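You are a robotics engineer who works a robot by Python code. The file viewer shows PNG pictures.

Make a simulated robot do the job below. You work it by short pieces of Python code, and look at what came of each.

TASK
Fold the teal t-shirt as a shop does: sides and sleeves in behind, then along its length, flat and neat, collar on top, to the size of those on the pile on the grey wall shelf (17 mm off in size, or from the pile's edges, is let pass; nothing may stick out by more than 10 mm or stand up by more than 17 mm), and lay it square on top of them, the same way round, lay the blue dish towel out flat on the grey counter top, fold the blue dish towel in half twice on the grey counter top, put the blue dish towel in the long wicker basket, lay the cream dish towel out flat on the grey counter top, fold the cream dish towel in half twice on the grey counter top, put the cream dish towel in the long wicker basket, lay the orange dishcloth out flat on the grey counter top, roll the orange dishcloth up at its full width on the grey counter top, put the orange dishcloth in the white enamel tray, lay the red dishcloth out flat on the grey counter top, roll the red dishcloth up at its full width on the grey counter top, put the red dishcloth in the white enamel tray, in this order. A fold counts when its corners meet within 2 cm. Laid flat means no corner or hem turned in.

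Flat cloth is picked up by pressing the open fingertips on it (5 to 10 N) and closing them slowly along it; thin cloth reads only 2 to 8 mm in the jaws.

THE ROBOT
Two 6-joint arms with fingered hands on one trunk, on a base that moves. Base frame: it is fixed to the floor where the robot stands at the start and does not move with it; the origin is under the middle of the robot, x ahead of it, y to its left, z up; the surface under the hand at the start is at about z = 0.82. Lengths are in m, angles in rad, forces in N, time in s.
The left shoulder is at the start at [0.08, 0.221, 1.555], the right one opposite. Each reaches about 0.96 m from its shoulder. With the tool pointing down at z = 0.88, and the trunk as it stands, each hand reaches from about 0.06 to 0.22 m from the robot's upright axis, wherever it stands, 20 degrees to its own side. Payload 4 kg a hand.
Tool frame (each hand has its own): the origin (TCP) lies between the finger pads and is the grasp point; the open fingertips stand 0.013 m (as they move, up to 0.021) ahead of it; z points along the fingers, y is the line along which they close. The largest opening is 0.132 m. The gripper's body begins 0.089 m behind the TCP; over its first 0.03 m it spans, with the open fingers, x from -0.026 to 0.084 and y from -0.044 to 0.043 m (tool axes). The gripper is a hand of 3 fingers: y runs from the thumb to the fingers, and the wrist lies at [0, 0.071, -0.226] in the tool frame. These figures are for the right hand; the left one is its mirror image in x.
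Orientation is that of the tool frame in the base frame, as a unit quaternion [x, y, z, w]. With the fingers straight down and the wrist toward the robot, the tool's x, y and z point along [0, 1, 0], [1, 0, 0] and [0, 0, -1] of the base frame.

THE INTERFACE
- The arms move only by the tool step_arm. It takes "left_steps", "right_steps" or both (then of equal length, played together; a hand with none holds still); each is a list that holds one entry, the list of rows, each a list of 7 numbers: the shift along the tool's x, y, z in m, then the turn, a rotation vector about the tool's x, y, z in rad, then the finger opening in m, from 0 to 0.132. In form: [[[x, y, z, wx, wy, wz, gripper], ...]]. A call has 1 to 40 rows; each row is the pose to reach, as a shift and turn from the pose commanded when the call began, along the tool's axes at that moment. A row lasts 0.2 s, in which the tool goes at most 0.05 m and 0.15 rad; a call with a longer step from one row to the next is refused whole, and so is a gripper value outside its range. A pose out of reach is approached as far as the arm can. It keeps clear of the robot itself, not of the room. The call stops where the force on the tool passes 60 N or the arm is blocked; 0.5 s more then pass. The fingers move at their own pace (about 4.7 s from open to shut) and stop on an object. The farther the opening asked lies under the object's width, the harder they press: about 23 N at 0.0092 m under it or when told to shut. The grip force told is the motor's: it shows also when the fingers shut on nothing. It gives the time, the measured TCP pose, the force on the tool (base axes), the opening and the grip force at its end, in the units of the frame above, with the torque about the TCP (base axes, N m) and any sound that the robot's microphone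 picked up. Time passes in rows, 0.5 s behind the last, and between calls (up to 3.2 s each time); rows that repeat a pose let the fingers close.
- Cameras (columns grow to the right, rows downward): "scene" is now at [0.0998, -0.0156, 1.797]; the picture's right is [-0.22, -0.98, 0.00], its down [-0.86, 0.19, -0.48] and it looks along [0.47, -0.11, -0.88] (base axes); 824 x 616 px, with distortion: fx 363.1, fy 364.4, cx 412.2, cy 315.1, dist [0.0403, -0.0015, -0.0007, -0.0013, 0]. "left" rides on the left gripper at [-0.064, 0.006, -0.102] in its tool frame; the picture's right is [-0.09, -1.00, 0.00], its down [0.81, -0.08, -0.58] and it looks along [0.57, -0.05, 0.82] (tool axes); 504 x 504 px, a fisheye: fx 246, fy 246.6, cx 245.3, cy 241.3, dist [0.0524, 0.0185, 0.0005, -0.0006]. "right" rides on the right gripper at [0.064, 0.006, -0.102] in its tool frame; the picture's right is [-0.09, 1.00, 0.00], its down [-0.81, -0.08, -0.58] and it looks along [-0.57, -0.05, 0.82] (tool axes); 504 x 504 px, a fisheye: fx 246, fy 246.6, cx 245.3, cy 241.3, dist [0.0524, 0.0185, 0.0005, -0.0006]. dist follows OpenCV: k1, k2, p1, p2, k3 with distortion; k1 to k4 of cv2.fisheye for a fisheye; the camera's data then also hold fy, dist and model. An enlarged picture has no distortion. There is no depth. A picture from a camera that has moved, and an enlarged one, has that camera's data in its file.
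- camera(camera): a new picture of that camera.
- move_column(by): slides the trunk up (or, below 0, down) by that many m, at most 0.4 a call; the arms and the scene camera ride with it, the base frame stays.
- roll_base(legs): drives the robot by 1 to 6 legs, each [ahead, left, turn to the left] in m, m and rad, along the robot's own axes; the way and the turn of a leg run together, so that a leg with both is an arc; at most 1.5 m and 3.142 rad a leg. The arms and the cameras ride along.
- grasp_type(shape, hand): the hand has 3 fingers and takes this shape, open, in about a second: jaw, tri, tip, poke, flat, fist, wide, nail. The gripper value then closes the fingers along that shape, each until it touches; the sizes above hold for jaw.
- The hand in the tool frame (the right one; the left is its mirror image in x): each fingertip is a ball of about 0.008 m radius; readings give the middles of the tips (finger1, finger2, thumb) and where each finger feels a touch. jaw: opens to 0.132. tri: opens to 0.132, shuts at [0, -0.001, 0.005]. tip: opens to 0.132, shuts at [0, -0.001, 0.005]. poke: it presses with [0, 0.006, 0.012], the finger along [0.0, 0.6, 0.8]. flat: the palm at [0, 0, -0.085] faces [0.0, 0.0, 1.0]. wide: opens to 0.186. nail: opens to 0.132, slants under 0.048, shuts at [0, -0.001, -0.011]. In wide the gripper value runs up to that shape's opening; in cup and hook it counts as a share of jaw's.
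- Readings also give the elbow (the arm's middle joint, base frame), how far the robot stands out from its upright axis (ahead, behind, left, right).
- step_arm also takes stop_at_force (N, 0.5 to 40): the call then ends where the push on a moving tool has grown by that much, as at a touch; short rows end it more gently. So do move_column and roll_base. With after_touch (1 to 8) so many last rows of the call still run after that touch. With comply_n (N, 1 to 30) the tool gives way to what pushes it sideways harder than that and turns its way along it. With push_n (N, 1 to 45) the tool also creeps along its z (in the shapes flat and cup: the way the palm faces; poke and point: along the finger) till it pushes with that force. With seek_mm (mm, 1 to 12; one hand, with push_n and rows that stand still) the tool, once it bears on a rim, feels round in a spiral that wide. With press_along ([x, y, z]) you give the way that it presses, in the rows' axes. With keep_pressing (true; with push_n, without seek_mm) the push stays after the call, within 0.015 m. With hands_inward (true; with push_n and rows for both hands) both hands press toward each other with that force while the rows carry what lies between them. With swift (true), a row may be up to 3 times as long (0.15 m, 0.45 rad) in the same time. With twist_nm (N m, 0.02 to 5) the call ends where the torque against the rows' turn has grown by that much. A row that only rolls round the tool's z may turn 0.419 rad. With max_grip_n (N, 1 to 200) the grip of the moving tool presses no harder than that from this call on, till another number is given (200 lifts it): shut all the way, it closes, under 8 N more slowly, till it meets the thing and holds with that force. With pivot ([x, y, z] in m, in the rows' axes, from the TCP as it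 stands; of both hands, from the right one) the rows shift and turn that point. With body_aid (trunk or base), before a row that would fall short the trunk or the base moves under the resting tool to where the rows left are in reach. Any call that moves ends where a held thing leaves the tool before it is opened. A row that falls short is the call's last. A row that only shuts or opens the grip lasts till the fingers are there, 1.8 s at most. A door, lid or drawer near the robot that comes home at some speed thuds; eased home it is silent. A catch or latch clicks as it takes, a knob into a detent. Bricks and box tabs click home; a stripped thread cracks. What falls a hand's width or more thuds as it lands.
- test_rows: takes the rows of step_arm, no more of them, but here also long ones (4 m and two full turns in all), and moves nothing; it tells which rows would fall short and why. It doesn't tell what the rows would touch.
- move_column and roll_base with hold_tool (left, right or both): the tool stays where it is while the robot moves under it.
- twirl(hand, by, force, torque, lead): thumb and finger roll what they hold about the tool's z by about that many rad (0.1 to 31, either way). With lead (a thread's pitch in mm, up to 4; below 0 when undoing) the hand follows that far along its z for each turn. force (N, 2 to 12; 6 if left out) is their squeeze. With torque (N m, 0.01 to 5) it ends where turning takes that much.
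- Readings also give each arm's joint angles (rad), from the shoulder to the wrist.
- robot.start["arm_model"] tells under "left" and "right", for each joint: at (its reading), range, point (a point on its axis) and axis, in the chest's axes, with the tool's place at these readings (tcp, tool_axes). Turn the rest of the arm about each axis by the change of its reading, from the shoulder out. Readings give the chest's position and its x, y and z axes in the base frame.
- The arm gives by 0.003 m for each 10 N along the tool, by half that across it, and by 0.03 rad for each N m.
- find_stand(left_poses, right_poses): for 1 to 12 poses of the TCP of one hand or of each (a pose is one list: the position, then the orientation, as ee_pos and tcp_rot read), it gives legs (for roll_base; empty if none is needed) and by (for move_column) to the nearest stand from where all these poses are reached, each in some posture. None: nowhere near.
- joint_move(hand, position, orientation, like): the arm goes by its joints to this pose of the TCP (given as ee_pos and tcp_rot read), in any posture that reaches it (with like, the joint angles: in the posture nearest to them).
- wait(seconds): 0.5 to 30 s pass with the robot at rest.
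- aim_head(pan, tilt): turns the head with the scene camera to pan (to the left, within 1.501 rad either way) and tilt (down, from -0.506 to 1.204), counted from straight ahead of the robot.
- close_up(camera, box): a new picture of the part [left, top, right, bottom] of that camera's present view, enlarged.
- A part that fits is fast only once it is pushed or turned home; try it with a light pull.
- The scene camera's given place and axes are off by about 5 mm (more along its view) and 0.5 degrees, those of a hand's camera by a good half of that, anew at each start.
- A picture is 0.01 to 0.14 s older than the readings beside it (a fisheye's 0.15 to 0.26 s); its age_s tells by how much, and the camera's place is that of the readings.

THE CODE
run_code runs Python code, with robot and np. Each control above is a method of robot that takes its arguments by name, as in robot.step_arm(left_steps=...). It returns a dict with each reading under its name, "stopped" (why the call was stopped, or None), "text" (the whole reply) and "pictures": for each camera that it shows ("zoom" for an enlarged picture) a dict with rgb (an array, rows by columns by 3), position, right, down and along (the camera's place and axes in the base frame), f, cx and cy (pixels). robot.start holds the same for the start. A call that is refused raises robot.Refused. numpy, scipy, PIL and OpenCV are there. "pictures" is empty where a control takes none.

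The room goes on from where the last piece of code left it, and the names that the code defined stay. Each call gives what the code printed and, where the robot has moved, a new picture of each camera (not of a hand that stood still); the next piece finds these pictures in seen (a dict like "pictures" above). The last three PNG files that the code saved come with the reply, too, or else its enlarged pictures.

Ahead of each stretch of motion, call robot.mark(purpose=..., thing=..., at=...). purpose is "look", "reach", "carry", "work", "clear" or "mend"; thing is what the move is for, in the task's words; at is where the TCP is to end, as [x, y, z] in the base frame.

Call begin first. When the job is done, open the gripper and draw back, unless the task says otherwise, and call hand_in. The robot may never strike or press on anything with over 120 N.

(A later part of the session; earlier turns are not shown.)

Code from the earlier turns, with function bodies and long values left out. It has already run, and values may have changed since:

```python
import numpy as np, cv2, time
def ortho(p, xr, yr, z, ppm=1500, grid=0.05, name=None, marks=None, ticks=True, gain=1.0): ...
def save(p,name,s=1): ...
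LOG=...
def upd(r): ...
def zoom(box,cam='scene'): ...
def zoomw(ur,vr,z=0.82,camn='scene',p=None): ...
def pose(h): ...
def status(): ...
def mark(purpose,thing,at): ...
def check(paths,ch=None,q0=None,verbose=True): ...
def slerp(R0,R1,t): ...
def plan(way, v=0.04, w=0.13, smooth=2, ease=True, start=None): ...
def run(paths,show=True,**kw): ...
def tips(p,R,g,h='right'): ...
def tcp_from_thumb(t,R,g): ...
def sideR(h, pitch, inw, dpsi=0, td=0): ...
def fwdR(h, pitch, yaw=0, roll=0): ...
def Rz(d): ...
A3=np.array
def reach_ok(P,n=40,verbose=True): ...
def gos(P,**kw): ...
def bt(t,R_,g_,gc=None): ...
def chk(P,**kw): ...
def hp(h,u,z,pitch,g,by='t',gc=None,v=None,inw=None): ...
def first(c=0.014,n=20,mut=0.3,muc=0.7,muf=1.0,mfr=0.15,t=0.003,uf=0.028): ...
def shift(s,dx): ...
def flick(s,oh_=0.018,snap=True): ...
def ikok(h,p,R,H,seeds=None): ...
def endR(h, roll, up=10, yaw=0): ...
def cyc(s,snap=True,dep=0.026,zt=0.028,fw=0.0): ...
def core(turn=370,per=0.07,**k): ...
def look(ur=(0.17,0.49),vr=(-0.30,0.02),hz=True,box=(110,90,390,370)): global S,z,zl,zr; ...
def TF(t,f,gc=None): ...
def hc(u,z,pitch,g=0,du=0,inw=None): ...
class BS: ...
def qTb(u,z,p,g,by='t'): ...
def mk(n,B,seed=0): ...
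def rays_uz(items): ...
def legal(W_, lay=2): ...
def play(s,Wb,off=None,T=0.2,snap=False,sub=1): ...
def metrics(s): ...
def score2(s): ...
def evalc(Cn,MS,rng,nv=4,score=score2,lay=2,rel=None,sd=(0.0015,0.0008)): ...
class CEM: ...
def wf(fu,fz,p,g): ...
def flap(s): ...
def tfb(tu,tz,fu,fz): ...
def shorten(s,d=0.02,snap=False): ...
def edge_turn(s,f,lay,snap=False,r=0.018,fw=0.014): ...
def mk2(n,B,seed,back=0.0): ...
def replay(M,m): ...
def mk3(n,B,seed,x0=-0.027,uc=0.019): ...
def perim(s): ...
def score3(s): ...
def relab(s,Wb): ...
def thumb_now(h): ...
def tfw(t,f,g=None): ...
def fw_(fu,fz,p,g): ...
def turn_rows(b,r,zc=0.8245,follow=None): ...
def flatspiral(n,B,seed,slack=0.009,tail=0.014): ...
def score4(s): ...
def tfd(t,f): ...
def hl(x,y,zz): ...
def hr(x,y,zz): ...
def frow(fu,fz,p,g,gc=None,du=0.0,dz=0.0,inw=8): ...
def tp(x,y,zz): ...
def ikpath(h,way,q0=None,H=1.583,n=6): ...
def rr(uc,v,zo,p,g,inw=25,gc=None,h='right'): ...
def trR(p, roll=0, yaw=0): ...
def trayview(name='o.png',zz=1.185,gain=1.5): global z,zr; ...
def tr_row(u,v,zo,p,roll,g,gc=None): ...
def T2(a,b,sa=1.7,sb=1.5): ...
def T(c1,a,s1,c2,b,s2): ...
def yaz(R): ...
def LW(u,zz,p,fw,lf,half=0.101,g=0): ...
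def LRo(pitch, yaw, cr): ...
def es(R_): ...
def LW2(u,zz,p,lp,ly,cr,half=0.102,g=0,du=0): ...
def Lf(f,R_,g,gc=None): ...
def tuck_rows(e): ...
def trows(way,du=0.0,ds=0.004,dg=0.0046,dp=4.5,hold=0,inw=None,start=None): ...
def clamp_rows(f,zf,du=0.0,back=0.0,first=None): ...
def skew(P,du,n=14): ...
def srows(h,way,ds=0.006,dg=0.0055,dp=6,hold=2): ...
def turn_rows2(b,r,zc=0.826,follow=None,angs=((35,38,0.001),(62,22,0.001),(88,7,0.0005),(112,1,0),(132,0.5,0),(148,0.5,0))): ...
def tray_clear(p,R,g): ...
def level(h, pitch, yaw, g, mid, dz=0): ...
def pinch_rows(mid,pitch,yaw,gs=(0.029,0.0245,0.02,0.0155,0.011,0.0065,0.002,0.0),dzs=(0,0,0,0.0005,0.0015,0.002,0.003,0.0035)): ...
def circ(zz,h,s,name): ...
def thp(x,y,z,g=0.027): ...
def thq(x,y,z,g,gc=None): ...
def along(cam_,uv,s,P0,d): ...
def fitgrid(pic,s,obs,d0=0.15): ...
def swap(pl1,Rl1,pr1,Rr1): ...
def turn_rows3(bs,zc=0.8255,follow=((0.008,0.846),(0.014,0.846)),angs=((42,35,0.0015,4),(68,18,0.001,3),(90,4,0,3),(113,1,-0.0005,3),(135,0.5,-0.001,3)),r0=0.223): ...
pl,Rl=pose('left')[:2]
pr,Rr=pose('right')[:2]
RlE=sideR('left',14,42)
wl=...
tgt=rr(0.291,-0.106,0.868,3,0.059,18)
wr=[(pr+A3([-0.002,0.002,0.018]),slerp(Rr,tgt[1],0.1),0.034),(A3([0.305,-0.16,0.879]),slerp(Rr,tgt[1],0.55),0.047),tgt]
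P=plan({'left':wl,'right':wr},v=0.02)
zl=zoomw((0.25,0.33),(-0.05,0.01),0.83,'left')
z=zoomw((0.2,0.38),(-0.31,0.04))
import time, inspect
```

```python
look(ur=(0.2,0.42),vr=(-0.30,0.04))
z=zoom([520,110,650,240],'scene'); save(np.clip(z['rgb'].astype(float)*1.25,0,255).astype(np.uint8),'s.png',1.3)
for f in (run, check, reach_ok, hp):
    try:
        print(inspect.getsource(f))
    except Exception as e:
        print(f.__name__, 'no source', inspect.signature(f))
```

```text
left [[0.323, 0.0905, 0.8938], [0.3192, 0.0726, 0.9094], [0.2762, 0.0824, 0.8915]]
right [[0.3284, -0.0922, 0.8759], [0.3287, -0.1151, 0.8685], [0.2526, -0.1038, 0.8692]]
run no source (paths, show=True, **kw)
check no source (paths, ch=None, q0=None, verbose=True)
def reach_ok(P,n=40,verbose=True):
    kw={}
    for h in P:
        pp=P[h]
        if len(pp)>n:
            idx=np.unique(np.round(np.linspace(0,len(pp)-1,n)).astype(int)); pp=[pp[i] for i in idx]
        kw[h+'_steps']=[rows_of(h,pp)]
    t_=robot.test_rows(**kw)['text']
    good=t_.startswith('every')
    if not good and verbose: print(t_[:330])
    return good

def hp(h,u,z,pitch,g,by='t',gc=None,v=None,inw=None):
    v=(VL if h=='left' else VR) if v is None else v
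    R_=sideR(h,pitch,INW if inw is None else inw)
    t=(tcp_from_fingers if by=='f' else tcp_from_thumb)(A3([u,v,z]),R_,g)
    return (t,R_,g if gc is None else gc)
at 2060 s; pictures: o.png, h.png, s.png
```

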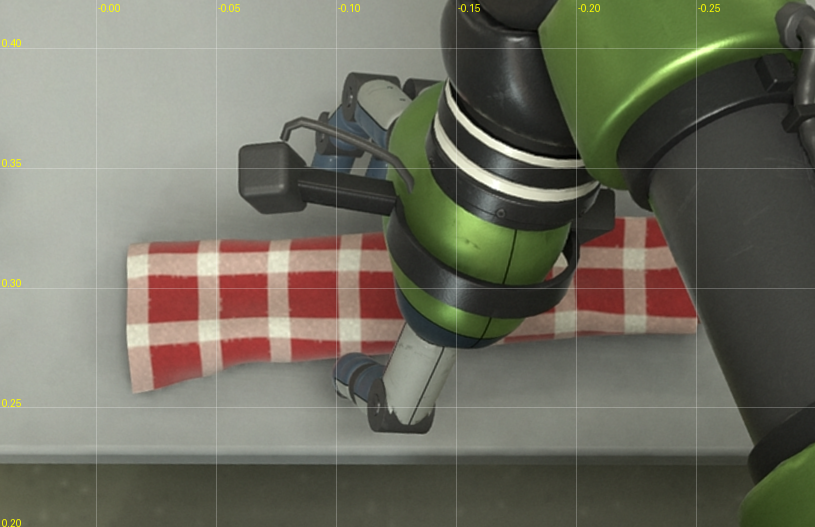

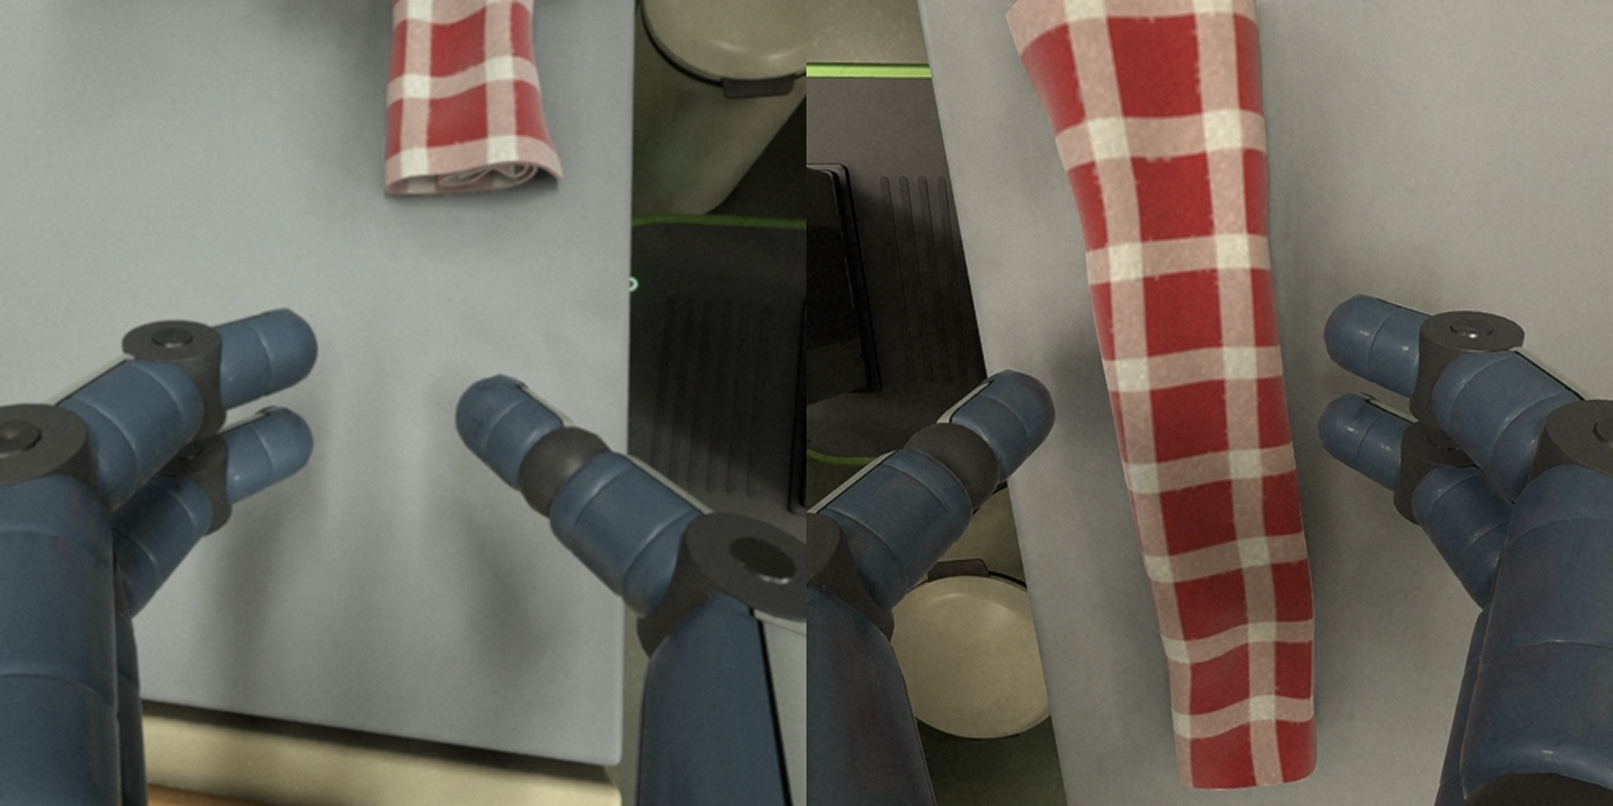

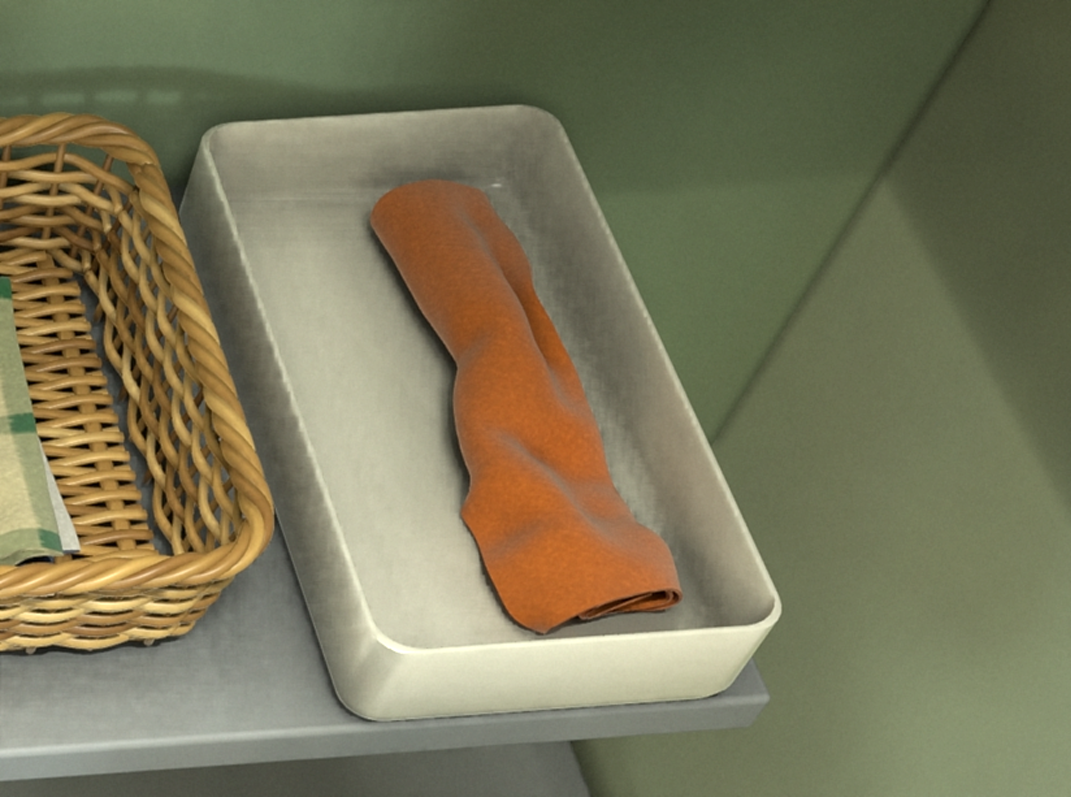

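```python
zl=zoom([235,110,325,175],'left'); save(np.clip(zl['rgb'].astype(float)*1.4,0,255).astype(np.uint8),'h.png',1.4)
for V in (-0.480,-0.484,-0.488,-0.492):
    for roll in (-20,-15,-10,-5,0,8):
        out=[]
        for g in (0.012,0.03,0.04):
            R_=trR(28,roll)
            # thumb kept still from g=0.012
            p0=A3([0.747,V,1.191]); th=tips(p0,R_,0.012)[2]
            p=tcp_from_thumb(th,R_,g)
            out.append(round(tray_clear(p,R_,g),4))
        print(V,roll,out, np.round(tips(p0,R_,0.012),4).tolist())
```

```text
-0.48 -20 [np.float64(-0.0019), np.float64(0.0001), np.float64(0.0012)] [[0.7599, -0.4936, 1.1874], [0.7388, -0.4897, 1.1768], [0.7489, -0.4647, 1.1928]]
-0.48 -15 [np.float64(-0.0047), np.float64(-0.0026), np.float64(-0.0013)] [[0.7599, -0.4938, 1.1886], [0.7388, -0.4909, 1.1777], [0.7489, -0.4646, 1.1915]]
-0.48 -10 [np.float64(-0.0076), np.float64(-0.0052), np.float64(-0.0038)] [[0.7599, -0.494, 1.1898], [0.7388, -0.492, 1.1787], [0.7489, -0.4646, 1.1901]]
-0.48 -5 [np.float64(-0.0098), np.float64(-0.0072), np.float64(-0.0057)] [[0.7599, -0.4941, 1.191], [0.7388, -0.4931, 1.1798], [0.7489, -0.4647, 1.1888]]
-0.48 0 [np.float64(-0.0087), np.float64(-0.0087), np.float64(-0.008)] [[0.7599, -0.494, 1.1922], [0.7388, -0.494, 1.181], [0.7489, -0.465, 1.1875]]
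-0.48 8 [np.float64(-0.0099), np.float64(-0.0094), np.float64(-0.01)] [[0.7599, -0.4937, 1.1942], [0.7388, -0.4953, 1.183], [0.7489, -0.4656, 1.1854]]
-0.484 -20 [np.float64(0.0014), np.float64(0.0036), np.float64(0.0049)] [[0.7599, -0.4976, 1.1874], [0.7388, -0.4937, 1.1768], [0.7489, -0.4687, 1.1928]]
-0.484 -15 [np.float64(-0.0015), np.float64(0.001), np.float64(0.0024)] [[0.7599, -0.4978, 1.1886], [0.7388, -0.4949, 1.1777], [0.7489, -0.4686, 1.1915]]
-0.484 -10 [np.float64(-0.004), np.float64(-0.0013), np.float64(0.0001)] [[0.7599, -0.498, 1.1898], [0.7388, -0.496, 1.1787], [0.7489, -0.4686, 1.1901]]
-0.484 -5 [np.float64(-0.0063), np.float64(-0.0043), np.float64(-0.0027)] [[0.7599, -0.4981, 1.191], [0.7388, -0.4971, 1.1798], [0.7489, -0.4687, 1.1888]]
-0.484 0 [np.float64(-0.0088), np.float64(-0.0075), np.float64(-0.0057)] [[0.7599, -0.498, 1.1922], [0.7388, -0.498, 1.181], [0.7489, -0.469, 1.1875]]
-0.484 8 [np.float64(-0.0099), np.float64(-0.01), np.float64(-0.009)] [[0.7599, -0.4977, 1.1942], [0.7388, -0.4993, 1.183], [0.7489, -0.4696, 1.1854]]
-0.488 -20 [np.float64(0.0049), np.float64(0.0073), np.float64(0.0082)] [[0.7599, -0.5016, 1.1874], [0.7388, -0.4977, 1.1768], [0.7489, -0.4727, 1.1928]]
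-0.488 -15 [np.float64(0.0023), np.float64(0.0048), np.float64(0.0063)] [[0.7599, -0.5018, 1.1886], [0.7388, -0.4989, 1.1777], [0.7489, -0.4726, 1.1915]]
-0.488 -10 [np.float64(-0.0008), np.float64(0.002), np.float64(0.0036)] [[0.7599, -0.502, 1.1898], [0.7388, -0.5, 1.1787], [0.7489, -0.4726, 1.1901]]
-0.488 -5 [np.float64(-0.0041), np.float64(-0.0011), np.float64(0.0007)] [[0.7599, -0.5021, 1.191], [0.7388, -0.5011, 1.1798], [0.7489, -0.4727, 1.1888]]
-0.488 0 [np.float64(-0.0072), np.float64(-0.0039), np.float64(-0.002)] [[0.7599, -0.502, 1.1922], [0.7388, -0.502, 1.181], [0.7489, -0.473, 1.1875]]
-0.488 8 [np.float64(-0.0098), np.float64(-0.009), np.float64(-0.0075)] [[0.7599, -0.5017, 1.1942], [0.7388, -0.5033, 1.183], [0.7489, -0.4736, 1.1854]]
-0.492 -20 [np.float64(0.0087), np.float64(0.0111), np.float64(0.0042)] [[0.7599, -0.5056, 1.1874], [0.7388, -0.5017, 1.1768], [0.7489, -0.4767, 1.1928]]
-0.492 -15 [np.float64(0.0057), np.float64(0.0085), np.float64(0.0071)] [[0.7599, -0.5058, 1.1886], [0.7388, -0.5029, 1.1777], [0.7489, -0.4766, 1.1915]]
-0.492 -10 [np.float64(0.0024), np.float64(0.0054), np.float64(0.0072)] [[0.7599, -0.506, 1.1898], [0.7388, -0.504, 1.1787], [0.7489, -0.4766, 1.1901]]
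-0.492 -5 [np.float64(-0.0007), np.float64(0.0025), np.float64(0.0044)] [[0.7599, -0.5061, 1.191], [0.7388, -0.5051, 1.1798], [0.7489, -0.4767, 1.1888]]
-0.492 0 [np.float64(-0.0042), np.float64(-0.001), np.float64(0.001)] [[0.7599, -0.506, 1.1922], [0.7388, -0.506, 1.181], [0.7489, -0.477, 1.1875]]
-0.492 8 [np.float64(-0.0105), np.float64(-0.0065), np.float64(-0.0048)] [[0.7599, -0.5057, 1.1942], [0.7388, -0.5073, 1.183], [0.7489, -0.4776, 1.1854]]
at 2060 s; pictures: h.png
```

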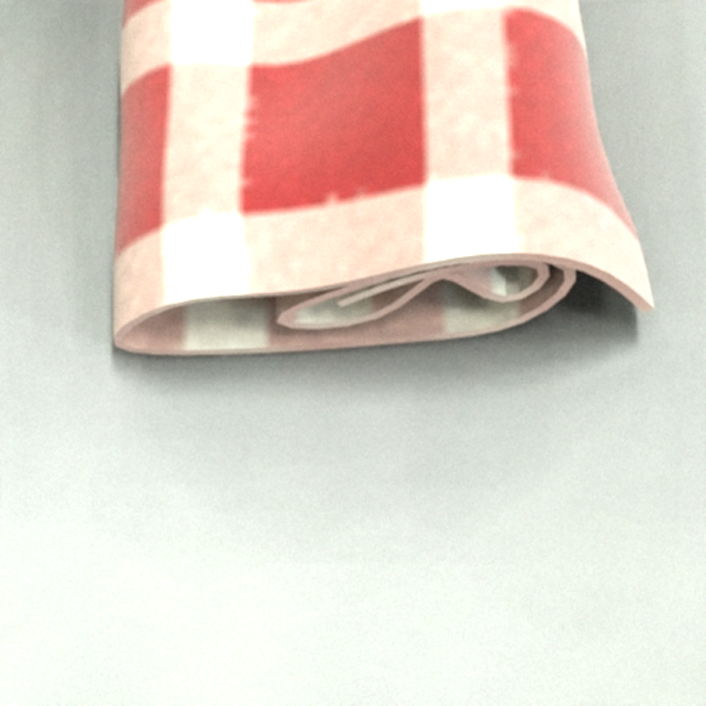

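```python
z=zoom([520,110,650,240],'scene'); d=dict(z); d['rgb']=np.clip(z['rgb'].astype(float)*1.25,0,255).astype(np.uint8)
ortho(d,(0.57,0.87),(-0.61,-0.43),1.172,ppm=3200,name='o.png')
for zt in (1.191,1.196,1.2):
  for V in (-0.484,-0.487,-0.490):
    print(zt,V,[round(float(tray_clear(A3([0.747,V,zt]),trR(28,roll),0.012)),4) for roll in (-15,-12,-8,-4)])
```

```text
1.191 -0.484 [-0.0015, -0.003, -0.0048, -0.0069]
1.191 -0.487 [0.0013, -0.0002, -0.0028, -0.0055]
1.191 -0.49 [0.0041, 0.0021, -0.0006, -0.0031]
1.196 -0.484 [0.0011, -0.0001, -0.0024, -0.0047]
1.196 -0.487 [0.0038, 0.0021, -0.0002, -0.0023]
1.196 -0.49 [0.0062, 0.0046, 0.0024, 0.0002]
1.2 -0.484 [0.0029, 0.0015, -0.0003, -0.0018]
1.2 -0.487 [0.0054, 0.0041, 0.0025, 0.0002]
1.2 -0.49 [0.0081, 0.0068, 0.0047, 0.0024]
at 2060 s; pictures: o.png
```

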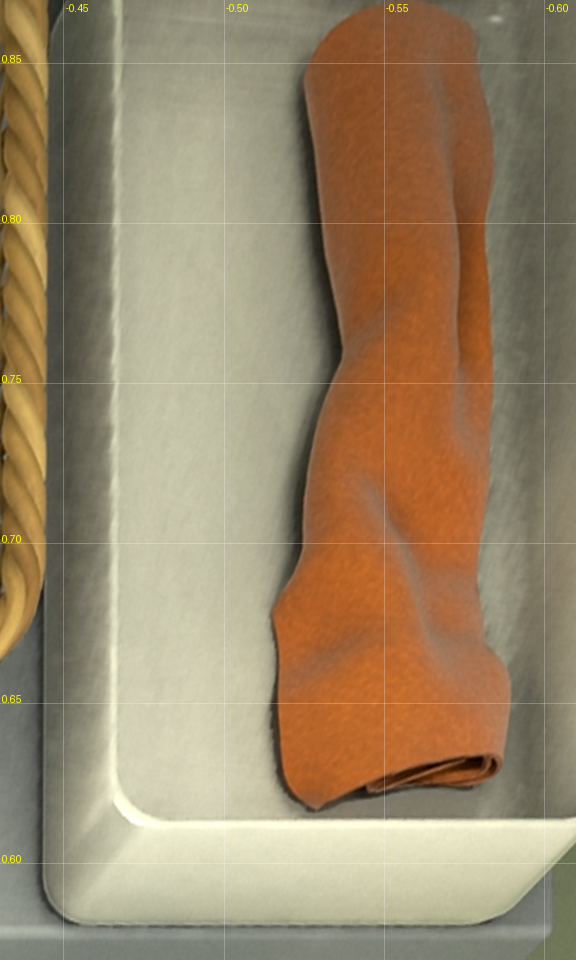

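```python
uc,v=0.2915,-0.105
Pd=plan({'right':[rr(uc,v,0.845,3,0.059,18),rr(uc,v,0.8290,3,0.059,18)]},v=0.014)
rows=list(Pd['right'])
for s in np.linspace(0,1,11)[1:]:
    rows.append(rr(uc,v,0.8290,3+4.5*s,0.059+(0.012-0.059)*s,18))
rows.append(rows[-1])
Pg={'right':rows}
for r_ in rows: print(np.round(r_[0],4),round(r_[2],4),np.round(tips(*r_),4)[1:].tolist())
print(chk(Pg))
VT=-0.487
way=[(A3([uc,v,0.86]),sideR('right',8.5,18),0.012),
(A3([0.315,-0.15,0.93]),Rz(-10)@sideR('right',14,23),0.012),
(A3([0.385,-0.26,1.035]),Rz(-45)@sideR('right',14,39),0.012),
(A3([0.42,-0.385,1.19]),fwdR('right',57,20),0.012),
(A3([0.465,-0.46,1.35]),trR(62,0,6),0.012),
(A3([0.565,VT,1.39]),trR(55,-2),0.012),
(A3([0.628,VT,1.37]),trR(49,-4),0.012),
(A3([0.656,VT,1.333]),trR(45,-6),0.012)]
for w_ in way: print(np.round(w_[1][:,2],2),np.round(w_[1][:,1],2))
```

```text
[ 0.291  -0.1051  0.8713] 0.059 [[0.3288, -0.115, 0.8648], [0.2527, -0.1038, 0.8656]]
[ 0.2912 -0.1051  0.8619] 0.059 [[0.3291, -0.115, 0.8554], [0.253, -0.1038, 0.8561]]
[ 0.2914 -0.105   0.8486] 0.059 [[0.3293, -0.1149, 0.8421], [0.2532, -0.1038, 0.8428]]
[ 0.2915 -0.105   0.8392] 0.059 [[0.3294, -0.1149, 0.8327], [0.2533, -0.1038, 0.8333]]
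[ 0.2915 -0.105   0.8355] 0.059 [[0.3294, -0.1149, 0.829], [0.2533, -0.1038, 0.8297]]
[ 0.2915 -0.105   0.8353] 0.0543 [[0.3271, -0.1149, 0.829], [0.2556, -0.1038, 0.8294]]
[ 0.2915 -0.105   0.8352] 0.0496 [[0.3248, -0.1149, 0.829], [0.258, -0.1038, 0.8291]]
[ 0.2915 -0.105   0.8351] 0.0449 [[0.3225, -0.1149, 0.829], [0.2604, -0.1038, 0.829]]
[ 0.2915 -0.105   0.8351] 0.0402 [[0.3202, -0.1149, 0.829], [0.2628, -0.1038, 0.8289]]
[ 0.2915 -0.105   0.8351] 0.0355 [[0.3179, -0.1149, 0.829], [0.2652, -0.1038, 0.8288]]
[ 0.2915 -0.105   0.8351] 0.0308 [[0.3156, -0.1149, 0.829], [0.2676, -0.1038, 0.8289]]
[ 0.2915 -0.105   0.8352] 0.0261 [[0.3133, -0.1149, 0.829], [0.27, -0.1038, 0.829]]
[ 0.2915 -0.105   0.8353] 0.0214 [[0.311, -0.1149, 0.829], [0.2724, -0.1038, 0.8292]]
[ 0.2915 -0.105   0.8354] 0.0167 [[0.3088, -0.1149, 0.829], [0.2747, -0.1038, 0.8295]]
[ 0.2915 -0.105   0.8356] 0.012 [[0.3065, -0.1149, 0.829], [0.2771, -0.1038, 0.8298]]
[ 0.2915 -0.105   0.8356] 0.012 [[0.3065, -0.1149, 0.829], [0.2771, -0.1038, 0.8298]]
 chk right n 16 err 0.0001 [] jmargin 0.14 dq 0.06 clear 0.023 tknuckle/counter@14 q [-0.45 -0.02  1.25  0.43 -1.7   0.18]
 arms apart 0.142 cam/cam@0

[ 0.14  0.31 -0.94] [0.99 0.   0.15]
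[ 0.29  0.35 -0.89] [ 0.96 -0.17  0.24]
[ 0.58  0.31 -0.75] [ 0.69 -0.69  0.24]
[ 0.79  0.29 -0.54] [ 0.34 -0.94  0.  ]
[ 0.88  0.09 -0.47] [ 0.1  -0.99  0.  ]
[ 0.82  0.02 -0.57] [ 0.   -1.   -0.03]
[ 0.75  0.05 -0.65] [ 0.   -1.   -0.07]
[ 0.71  0.07 -0.7 ] [ 0.   -0.99 -0.1 ]
at 2060 s; pictures: none, as the robot has not moved
```

```python
mark('reach','red dishcloth',[uc,v,0.8356])
gos(Pg,max_grip_n=6)
status()
look(ur=(0.2,0.42),vr=(-0.30,0.04))
```

```text
chk right n 16 err 0.0001 [] jmargin 0.14 dq 0.06 clear 0.023 tknuckle/counter@14 q [-0.45 -0.02  1.25  0.43 -1.7   0.18]
 arms apart 0.142 cam/cam@0
left [0.2983 0.0849 0.8999] psi -0 z [ 0.17 -0.67 -0.72] F [-0.3 -1.6 -0.5] w 0.0291 g 0.0 q [ 0.41 -0.2   1.5   0.37 -2.   -0.65]
right [ 0.291  -0.1051  0.8359] psi 0 z [ 0.12  0.31 -0.94] F [1.6 0.8 3.2] w 0.0158 g 3.0 q [-0.45 -0.03  1.27  0.43 -1.7   0.18]
chest [-0.0404 -0.0673  1.5828] hd -5.1 t 2065.1 stopped None
left [0.2983 0.0849 0.8999] psi -0 z [ 0.17 -0.67 -0.72] F [-0.3 -1.6 -0.5] w 0.0291 g 0.0 q [ 0.41 -0.2   1.5   0.37 -2.   -0.65]
right [ 0.291  -0.1051  0.8359] psi 0 z [ 0.12  0.31 -0.94] F [1.6 0.8 3.2] w 0.0158 g 3.0 q [-0.45 -0.03  1.27  0.43 -1.7   0.18]
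chest [-0.0404 -0.0673  1.5828] hd -5.1 t 2065.1 stopped None
left [[0.3229, 0.0904, 0.8938], [0.3191, 0.0726, 0.9094], [0.2761, 0.0823, 0.8915]]
right [[0.305, -0.0921, 0.8367], [0.306, -0.1149, 0.8293], [0.2766, -0.1039, 0.8302]]
at 2065 s; pictures: scene, right, o.png, h.png
```

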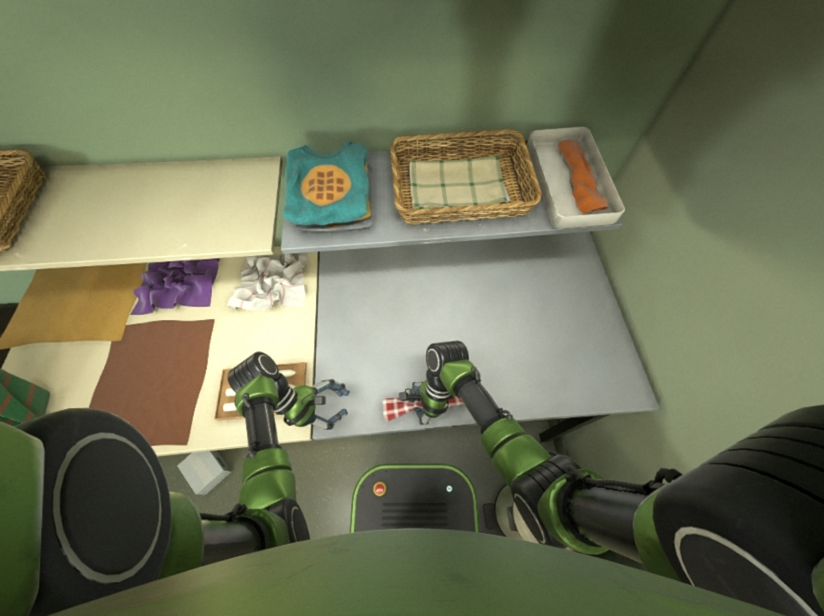

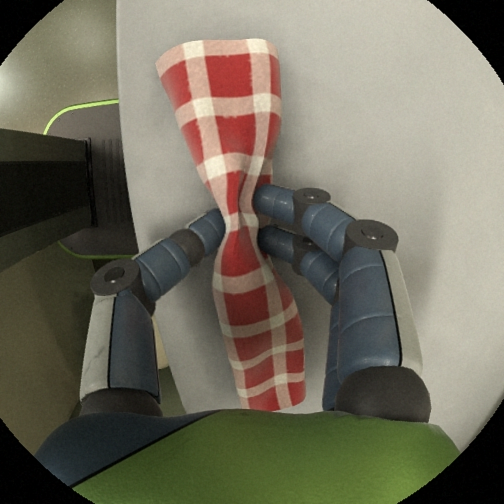

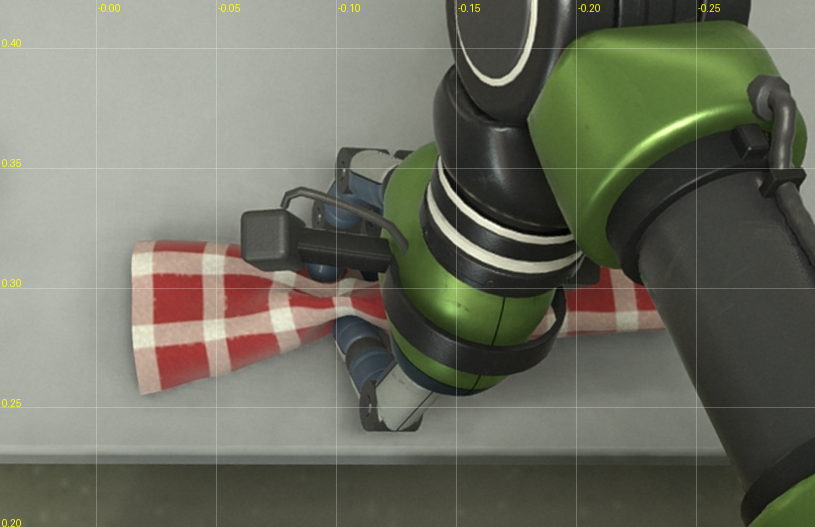

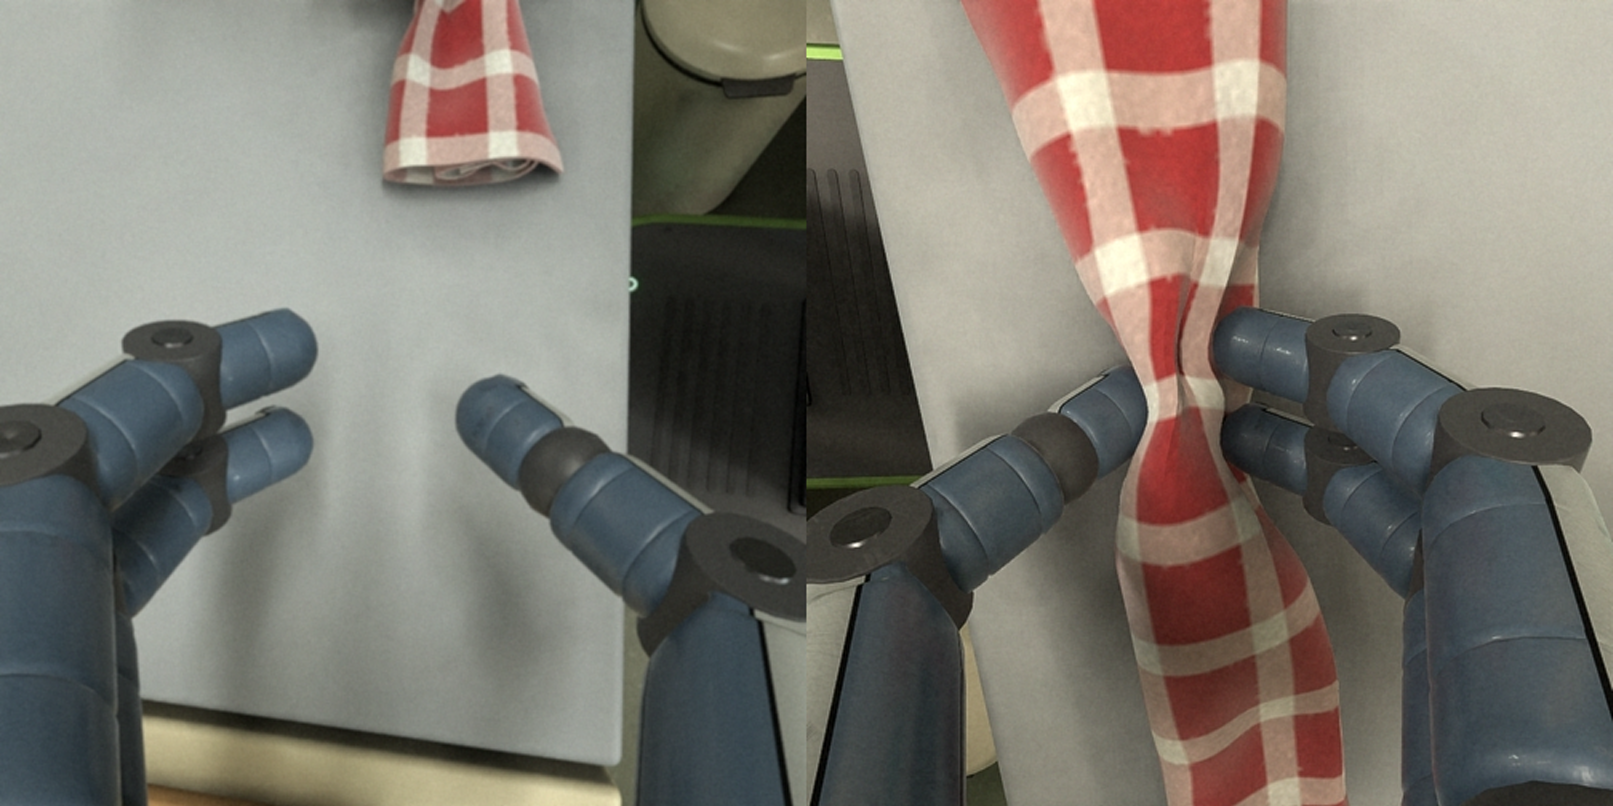

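```python
mark('carry','red dishcloth',[0.747,VT,1.195])
P=plan({'right':way[:2]},v=0.016,w=0.08)
gos(P)
zl=zoom([140,0,400,260],'left'); zr=zoom([70,20,430,380],'right')
save(np.hstack([zl['rgb'],zr['rgb']]),'h.png',1.6)
```

```text
chk right n 9 err 0.0000 [] jmargin 0.16 dq 0.07 clear 0.027 tknuckle/counter@0 q [-0.27 -0.19  1.7   0.47 -1.84  0.21]
 arms apart 0.146 cam/cam@1
STOPPED: stopped in row 6 (right hand): the held thing left the tool; the commanded pose is now the measured one
left [0.2983 0.0848 0.8999] psi -0 z [ 0.17 -0.67 -0.72] F [-0.3 -1.8 -0.5] w 0.0291 g 0.1 q [ 0.41 -0.2   1.5   0.37 -2.   -0.65]
right [ 0.3027 -0.1279  0.8943] psi -5 z [ 0.22  0.33 -0.92] F [ 1.   1.8 -0.2] w 0.0134 g 0.1 q [-0.36 -0.14  1.56  0.45 -1.8   0.22]
chest [-0.0406 -0.0675  1.5828] hd -5.1 t 2066.7 stopped stopped in row 6 (right hand): the held thing left the tool; the commanded pose is now the measured one
at 2067 s; pictures: scene, right, h.png
```

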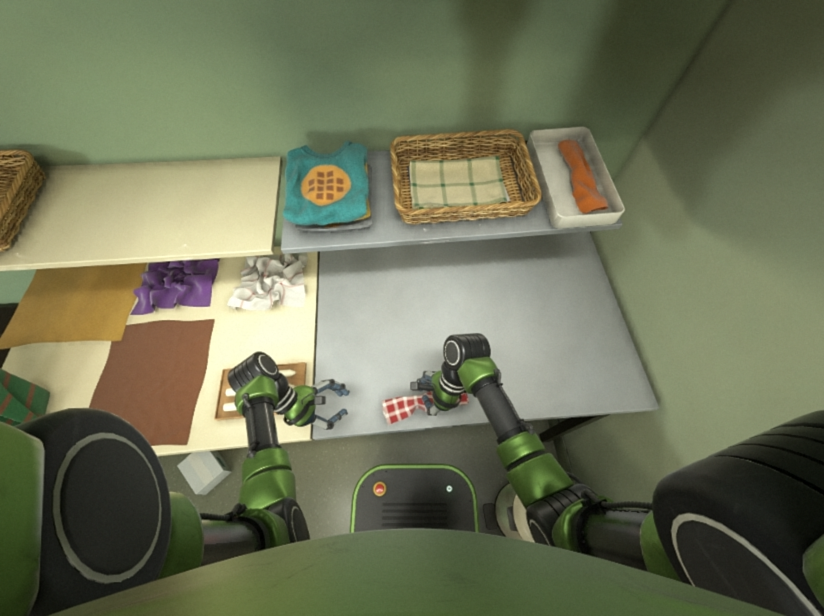

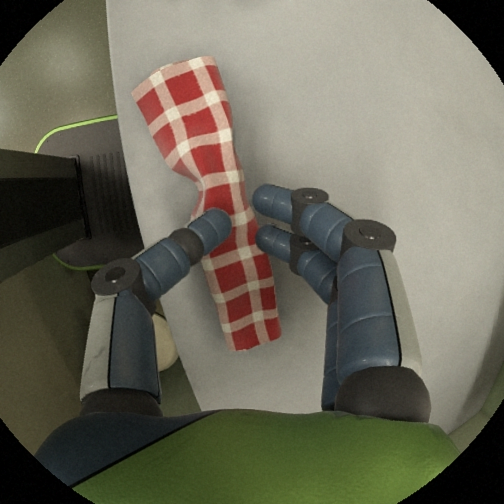

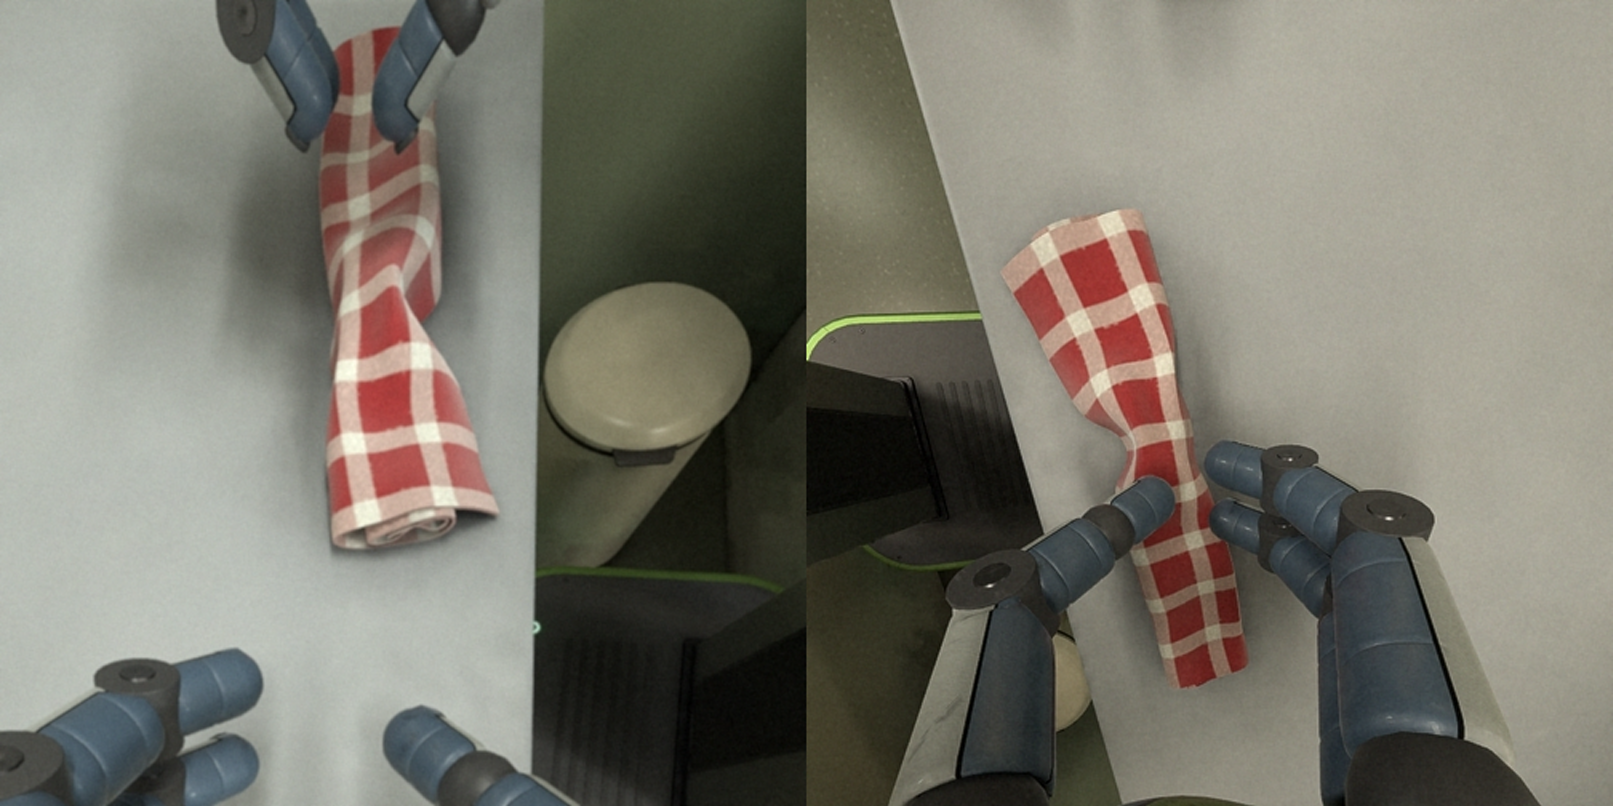

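```python
z=zoomw((0.2,0.42),(-0.32,0.06)); ortho(z,(0.2,0.42),(-0.30,0.04),0.828,ppm=2400,name='o.png')
zr=zoom([110,40,330,370],'right'); d=dict(zr); d['rgb']=np.clip(zr['rgb'].astype(float)*1.2,0,255).astype(np.uint8)
ortho(d,(0.23,0.36),(-0.28,0.01),0.828,ppm=4000,name='r.png')
zl=zoom([235,130,315,195],'left'); save(np.clip(zl['rgb'].astype(float)*1.3,0,255).astype(np.uint8),'h.png',1.4)
print(LOG[-3:] if isinstance(LOG,list) else type(LOG))
```

```text
ape: jaw\nleft_fingertips: [[-0.0112, 0.0227, 0.0051], [0.0116, 0.0236, 0.0045], [-0.0001, -0.0244, 0.0044]]\nleft_joint angles: [0.414, -0.195, 0.0, 1.497, 0.368, -2.0, -0.648]\nleft_elbow: [-0.017, 0.135, 1.208]\nright_ee_pos: [0.3089, -0.0155, 0.875]\nright_tcp_rot: [0.585, 0.796, 0.113, -0.11]\nright_ft_force: [1.1, 1.2, 1.0]\nright_mean force: [1.14, 1.2, 0.95]\nright_wrist_torque: [-0.26, 0.12, 0.07]\nright_gripper_width: 0.0582\nright_grasp_force: 0.0\nright_shape: jaw\nright_fingertips: [[0.012, 0.0377, 0.0048], [-0.0123, 0.0372, 0.0051], [-0.0001, -0.0378, 0.0036]]\nright_joint angles: [-0.436, -0.028, 0.0, 1.372, 0.466, -1.881, 0.248]\nright_elbow: [0.125, -0.26, 1.207]\ntrunk travel left (down, up): [-0.835, 0.005]\nrobot x, y, heading: [-0.0207, -0.0797, 0.206]\nstands out: [0.46, 0.29, 0.4, 0.32]\nchest position: [-0.0188, -0.0761, 1.5828]\nchest axes: [[0.9786, 0.2057, -0.0012], [-0.2057, 0.9786, -0.0004], [0.0011, 0.0006, 1.0]]\nhead pan, tilt: [0.0, 1.098]\nstops so far: 2', 'time': 2060.4, 'left_ee_pos': [0.2605, 0.1685, 0.8999], 'left_tcp_rot': [0.587, 0.719, -0.123, 0.352], 'left_ft_force': [0.1, -2.0, -0.2], 'left_mean force': [0.09, -2.03, -0.41], 'left_wrist_torque': [0.31, -0.01, 0.06], 'left_gripper_width': 0.0291, 'left_grasp_force': 0.0, 'left_shape': 'jaw', 'left_fingertips': [[-0.0112, 0.0227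, 0.0051], [0.0116, 0.0236, 0.0045], [-0.0001, -0.0244, 0.0044]], 'left_joint angles': [0.414, -0.195, 0.0, 1.497, 0.368, -2.0, -0.648], 'left_elbow': [-0.017, 0.135, 1.208], 'right_ee_pos': [0.3089, -0.0155, 0.875], 'right_tcp_rot': [0.585, 0.796, 0.113, -0.11], 'right_ft_force': [1.1, 1.2, 1.0], 'right_mean force': [1.14, 1.2, 0.95], 'right_wrist_torque': [-0.26, 0.12, 0.07], 'right_gripper_width': 0.0582, 'right_grasp_force': 0.0, 'right_shape': 'jaw', 'right_fingertips': [[0.012, 0.0377, 0.0048], [-0.0123, 0.0372, 0.0051], [-0.0001, -0.0378, 0.0036]], 'right_joint angles': [-0.436, -0.028, 0.0, 1.372, 0.466, -1.881, 0.248], 'right_elbow': [0.125, -0.26, 1.207], 'trunk travel left (down, up)': [-0.835, 0.005], 'robot x, y, heading': [-0.0207, -0.0797, 0.206], 'stands out': [0.46, 0.29, 0.4, 0.32], 'chest position': [-0.0188, -0.0761, 1.5828], 'chest axes': [[0.9786, 0.2057, -0.0012], [-0.2057, 0.9786, -0.0004], [0.0011, 0.0006, 1.0]], 'head pan, tilt': [0.0, 1.098], 'stops so far': 2}, {'stopped': None, 'text': "time: 2065.1\nleft_ee_pos: [0.2604, 0.1684, 0.8999]\nleft_tcp_rot: [0.587, 0.719, -0.123, 0.352]\nleft_ft_force: [0.2, -1.6, -0.5]\nleft_wrist_torque: [0.24, 0.01, 0.04]\nleft_gripper_width: 0.0291\nleft_grasp_force: 0.0\nleft_shape: jaw\nleft_fingertips: [[-0.0112, 0.0227, 0.0051], [0.0116, 0.0236, 0.0045], [-0.0001, -0.0244, 0.0044]]\nleft_joint angles: [0.414, -0.195, 0.0, 1.497, 0.368, -2.0, -0.648]\nleft_elbow: [-0.017, 0.135, 1.208]\nright_ee_pos: [0.309, -0.0154, 0.8359]\nright_tcp_rot: [0.577, 0.799, 0.144, -0.087]\nright_ft_force: [1.3, 1.2, 3.2]\nright_wrist_torque: [-0.33, 0.05, 0.06]\nright_gripper_width: 0.0158\nright_grasp_force: 3.0\nright_shape: jaw\nright_fingertips: [[0.0122, 0.0132, 0.0038], [-0.0121, 0.0142, 0.0041], [0.0001, -0.0138, 0.002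]]\nright_touch: [-, [-0.0156, 0.0116, 0.0131], -]\nright_joint angles: [-0.454, -0.031, 0.0, 1.267, 0.429, -1.705, 0.185]\nright_elbow: [0.124, -0.261, 1.207]\nright joints allow a turn about the tool's z of: [2.618, -3.142]\ntrunk travel left (down, up): [-0.835, 0.005]\nrobot x, y, heading: [-0.0207, -0.0797, 0.206]\nstands out: [0.45, 0.29, 0.4, 0.32]\nchest position: [-0.0189, -0.0762, 1.5828]\nchest axes: [[0.9786, 0.2057, -0.0012], [-0.2057, 0.9786, -0.0003], [0.0011, 0.0006, 1.0]]\nhead pan, tilt: [0.0, 1.098]\nstops so far: 2", 'time': 2065.1, 'left_ee_pos': [0.2604, 0.1684, 0.8999], 'left_tcp_rot': [0.587, 0.719, -0.123, 0.352], 'left_ft_force': [0.2, -1.6, -0.5], 'left_wrist_torque': [0.24, 0.01, 0.04], 'left_gripper_width': 0.0291, 'left_grasp_force': 0.0, 'left_shape': 'jaw', 'left_fingertips': [[-0.0112, 0.0227, 0.0051], [0.0116, 0.0236, 0.0045], [-0.0001, -0.0244, 0.0044]], 'left_joint angles': [0.414, -0.195, 0.0, 1.497, 0.368, -2.0, -0.648], 'left_elbow': [-0.017, 0.135, 1.208], 'right_ee_pos': [0.309, -0.0154, 0.8359], 'right_tcp_rot': [0.577, 0.799, 0.144, -0.087], 'right_ft_force': [1.3, 1.2, 3.2], 'right_wrist_torque': [-0.33, 0.05, 0.06], 'right_gripper_width': 0.0158, 'right_grasp_force': 3.0, 'right_shape': 'jaw', 'right_fingertips': [[0.0122, 0.0132, 0.0038], [-0.0121, 0.0142, 0.0041], [0.0001, -0.0138, 0.002]], 'right_touch': [None, [-0.0156, 0.0116, 0.0131], None], 'right_joint angles': [-0.454, -0.031, 0.0, 1.267, 0.429, -1.705, 0.185], 'right_elbow': [0.124, -0.261, 1.207], "right joints allow a turn about the tool's z of": [2.618, -3.142], 'trunk travel left (down, up)': [-0.835, 0.005], 'robot x, y, heading': [-0.0207, -0.0797, 0.206], 'stands out': [0.45, 0.29, 0.4, 0.32], 'chest position': [-0.0189, -0.0762, 1.5828], 'chest axes': [[0.9786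, 0.2057, -0.0012], [-0.2057, 0.9786, -0.0003], [0.0011, 0.0006, 1.0]], 'head pan, tilt': [0.0, 1.098], 'stops so far': 2}, {'stopped': 'stopped in row 6 (right hand): the held thing left the tool; the commanded pose is now the measured one', 'text': "time: 2066.7\nleft_ee_pos: [0.2605, 0.1683, 0.8999]\nleft_tcp_rot: [0.587, 0.719, -0.123, 0.352]\nleft_ft_force: [0.2, -1.8, -0.5]\nleft_wrist_torque: [0.26, 0.01, 0.04]\nleft_gripper_width: 0.0291\nleft_grasp_force: 0.1\nleft_shape: jaw\nleft_fingertips: [[-0.0112, 0.0227, 0.0051], [0.0116, 0.0236, 0.0045], [-0.0001, -0.0244, 0.0044]]\nleft_joint angles: [0.414, -0.195, 0.0, 1.497, 0.37, -2.0, -0.648]\nleft_elbow: [-0.017, 0.135, 1.208]\nright_ee_pos: [0.3269, -0.0338, 0.8943]\nright_tcp_rot: [0.604, 0.771, 0.187, -0.076]\nright_ft_force: [0.4, 2.0, -0.2]\nright_wrist_torque: [-0.35, 0.05, 0.02]\nright_gripper_width: 0.0134\nright_grasp_force: 0.1\nright_shape: jaw\nright_fingertips: [[0.0116, 0.0131, 0.0052], [-0.0126, 0.0122, 0.0046], [0.0004, -0.0124, 0.0027]]\nright_joint angles: [-0.363, -0.143, 0.0, 1.559, 0.452, -1.801, 0.22]\nright_elbow: [0.09, -0.285, 1.206]\nright joints allow a turn about the tool's z of: [2.618, -3.142]\ntrunk travel left (down, up): [-0.835, 0.005]\nrobot x, y, heading: [-0.0207, -0.0797, 0.206]\nstands out: [0.44, 0.29, 0.4, 0.31]\nchest position: [-0.0191, -0.0764, 1.5828]\nchest axes: [[0.9786, 0.2058, -0.001], [-0.2058, 0.9786, -0.0002], [0.0009, 0.0004, 1.0]]\nhead pan, tilt: [0.0, 1.098]\nstops so far: 2\nstopped in row 6 (right hand): the held thing left the tool; the commanded pose is now the measured one", 'time': 2066.7, 'left_ee_pos': [0.2605, 0.1683, 0.8999], 'left_tcp_rot': [0.587, 0.719, -0.123, 0.352], 'left_ft_force': [0.2, -1.8, -0.5], 'left_wrist_torque': [0.26, 0.01, 0.04],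 'left_gripper_width': 0.0291, 'left_grasp_force': 0.1, 'left_shape': 'jaw', 'left_fingertips': [[-0.0112, 0.0227, 0.0051], [0.0116, 0.0236, 0.0045], [-0.0001, -0.0244, 0.0044]], 'left_joint angles': [0.414, -0.195, 0.0, 1.497, 0.37, -2.0, -0.648], 'left_elbow': [-0.017, 0.135, 1.208], 'right_ee_pos': [0.3269, -0.0338, 0.8943], 'right_tcp_rot': [0.604, 0.771, 0.187, -0.076], 'right_ft_force': [0.4, 2.0, -0.2], 'right_wrist_torque': [-0.35, 0.05, 0.02], 'right_gripper_width': 0.0134, 'right_grasp_force': 0.1, 'right_shape': 'jaw', 'right_fingertips': [[0.0116, 0.0131, 0.0052], [-0.0126, 0.0122, 0.0046], [0.0004, -0.0124, 0.0027]], 'right_joint angles': [-0.363, -0.143, 0.0, 1.559, 0.452, -1.801, 0.22], 'right_elbow': [0.09, -0.285, 1.206], "right joints allow a turn about the tool's z of": [2.618, -3.142], 'trunk travel left (down, up)': [-0.835, 0.005], 'robot x, y, heading': [-0.0207, -0.0797, 0.206], 'stands out': [0.44, 0.29, 0.4, 0.31], 'chest position': [-0.0191, -0.0764, 1.5828], 'chest axes': [[0.9786, 0.2058, -0.001], [-0.2058, 0.9786, -0.0002], [0.0009, 0.0004, 1.0]], 'head pan, tilt': [0.0, 1.098], 'stops so far': 2, 'stopped in row 6 (right hand)': 'the held thing left the tool; the commanded pose is now the measured one'}]
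at 2067 s; pictures: o.png, r.png, h.png
```

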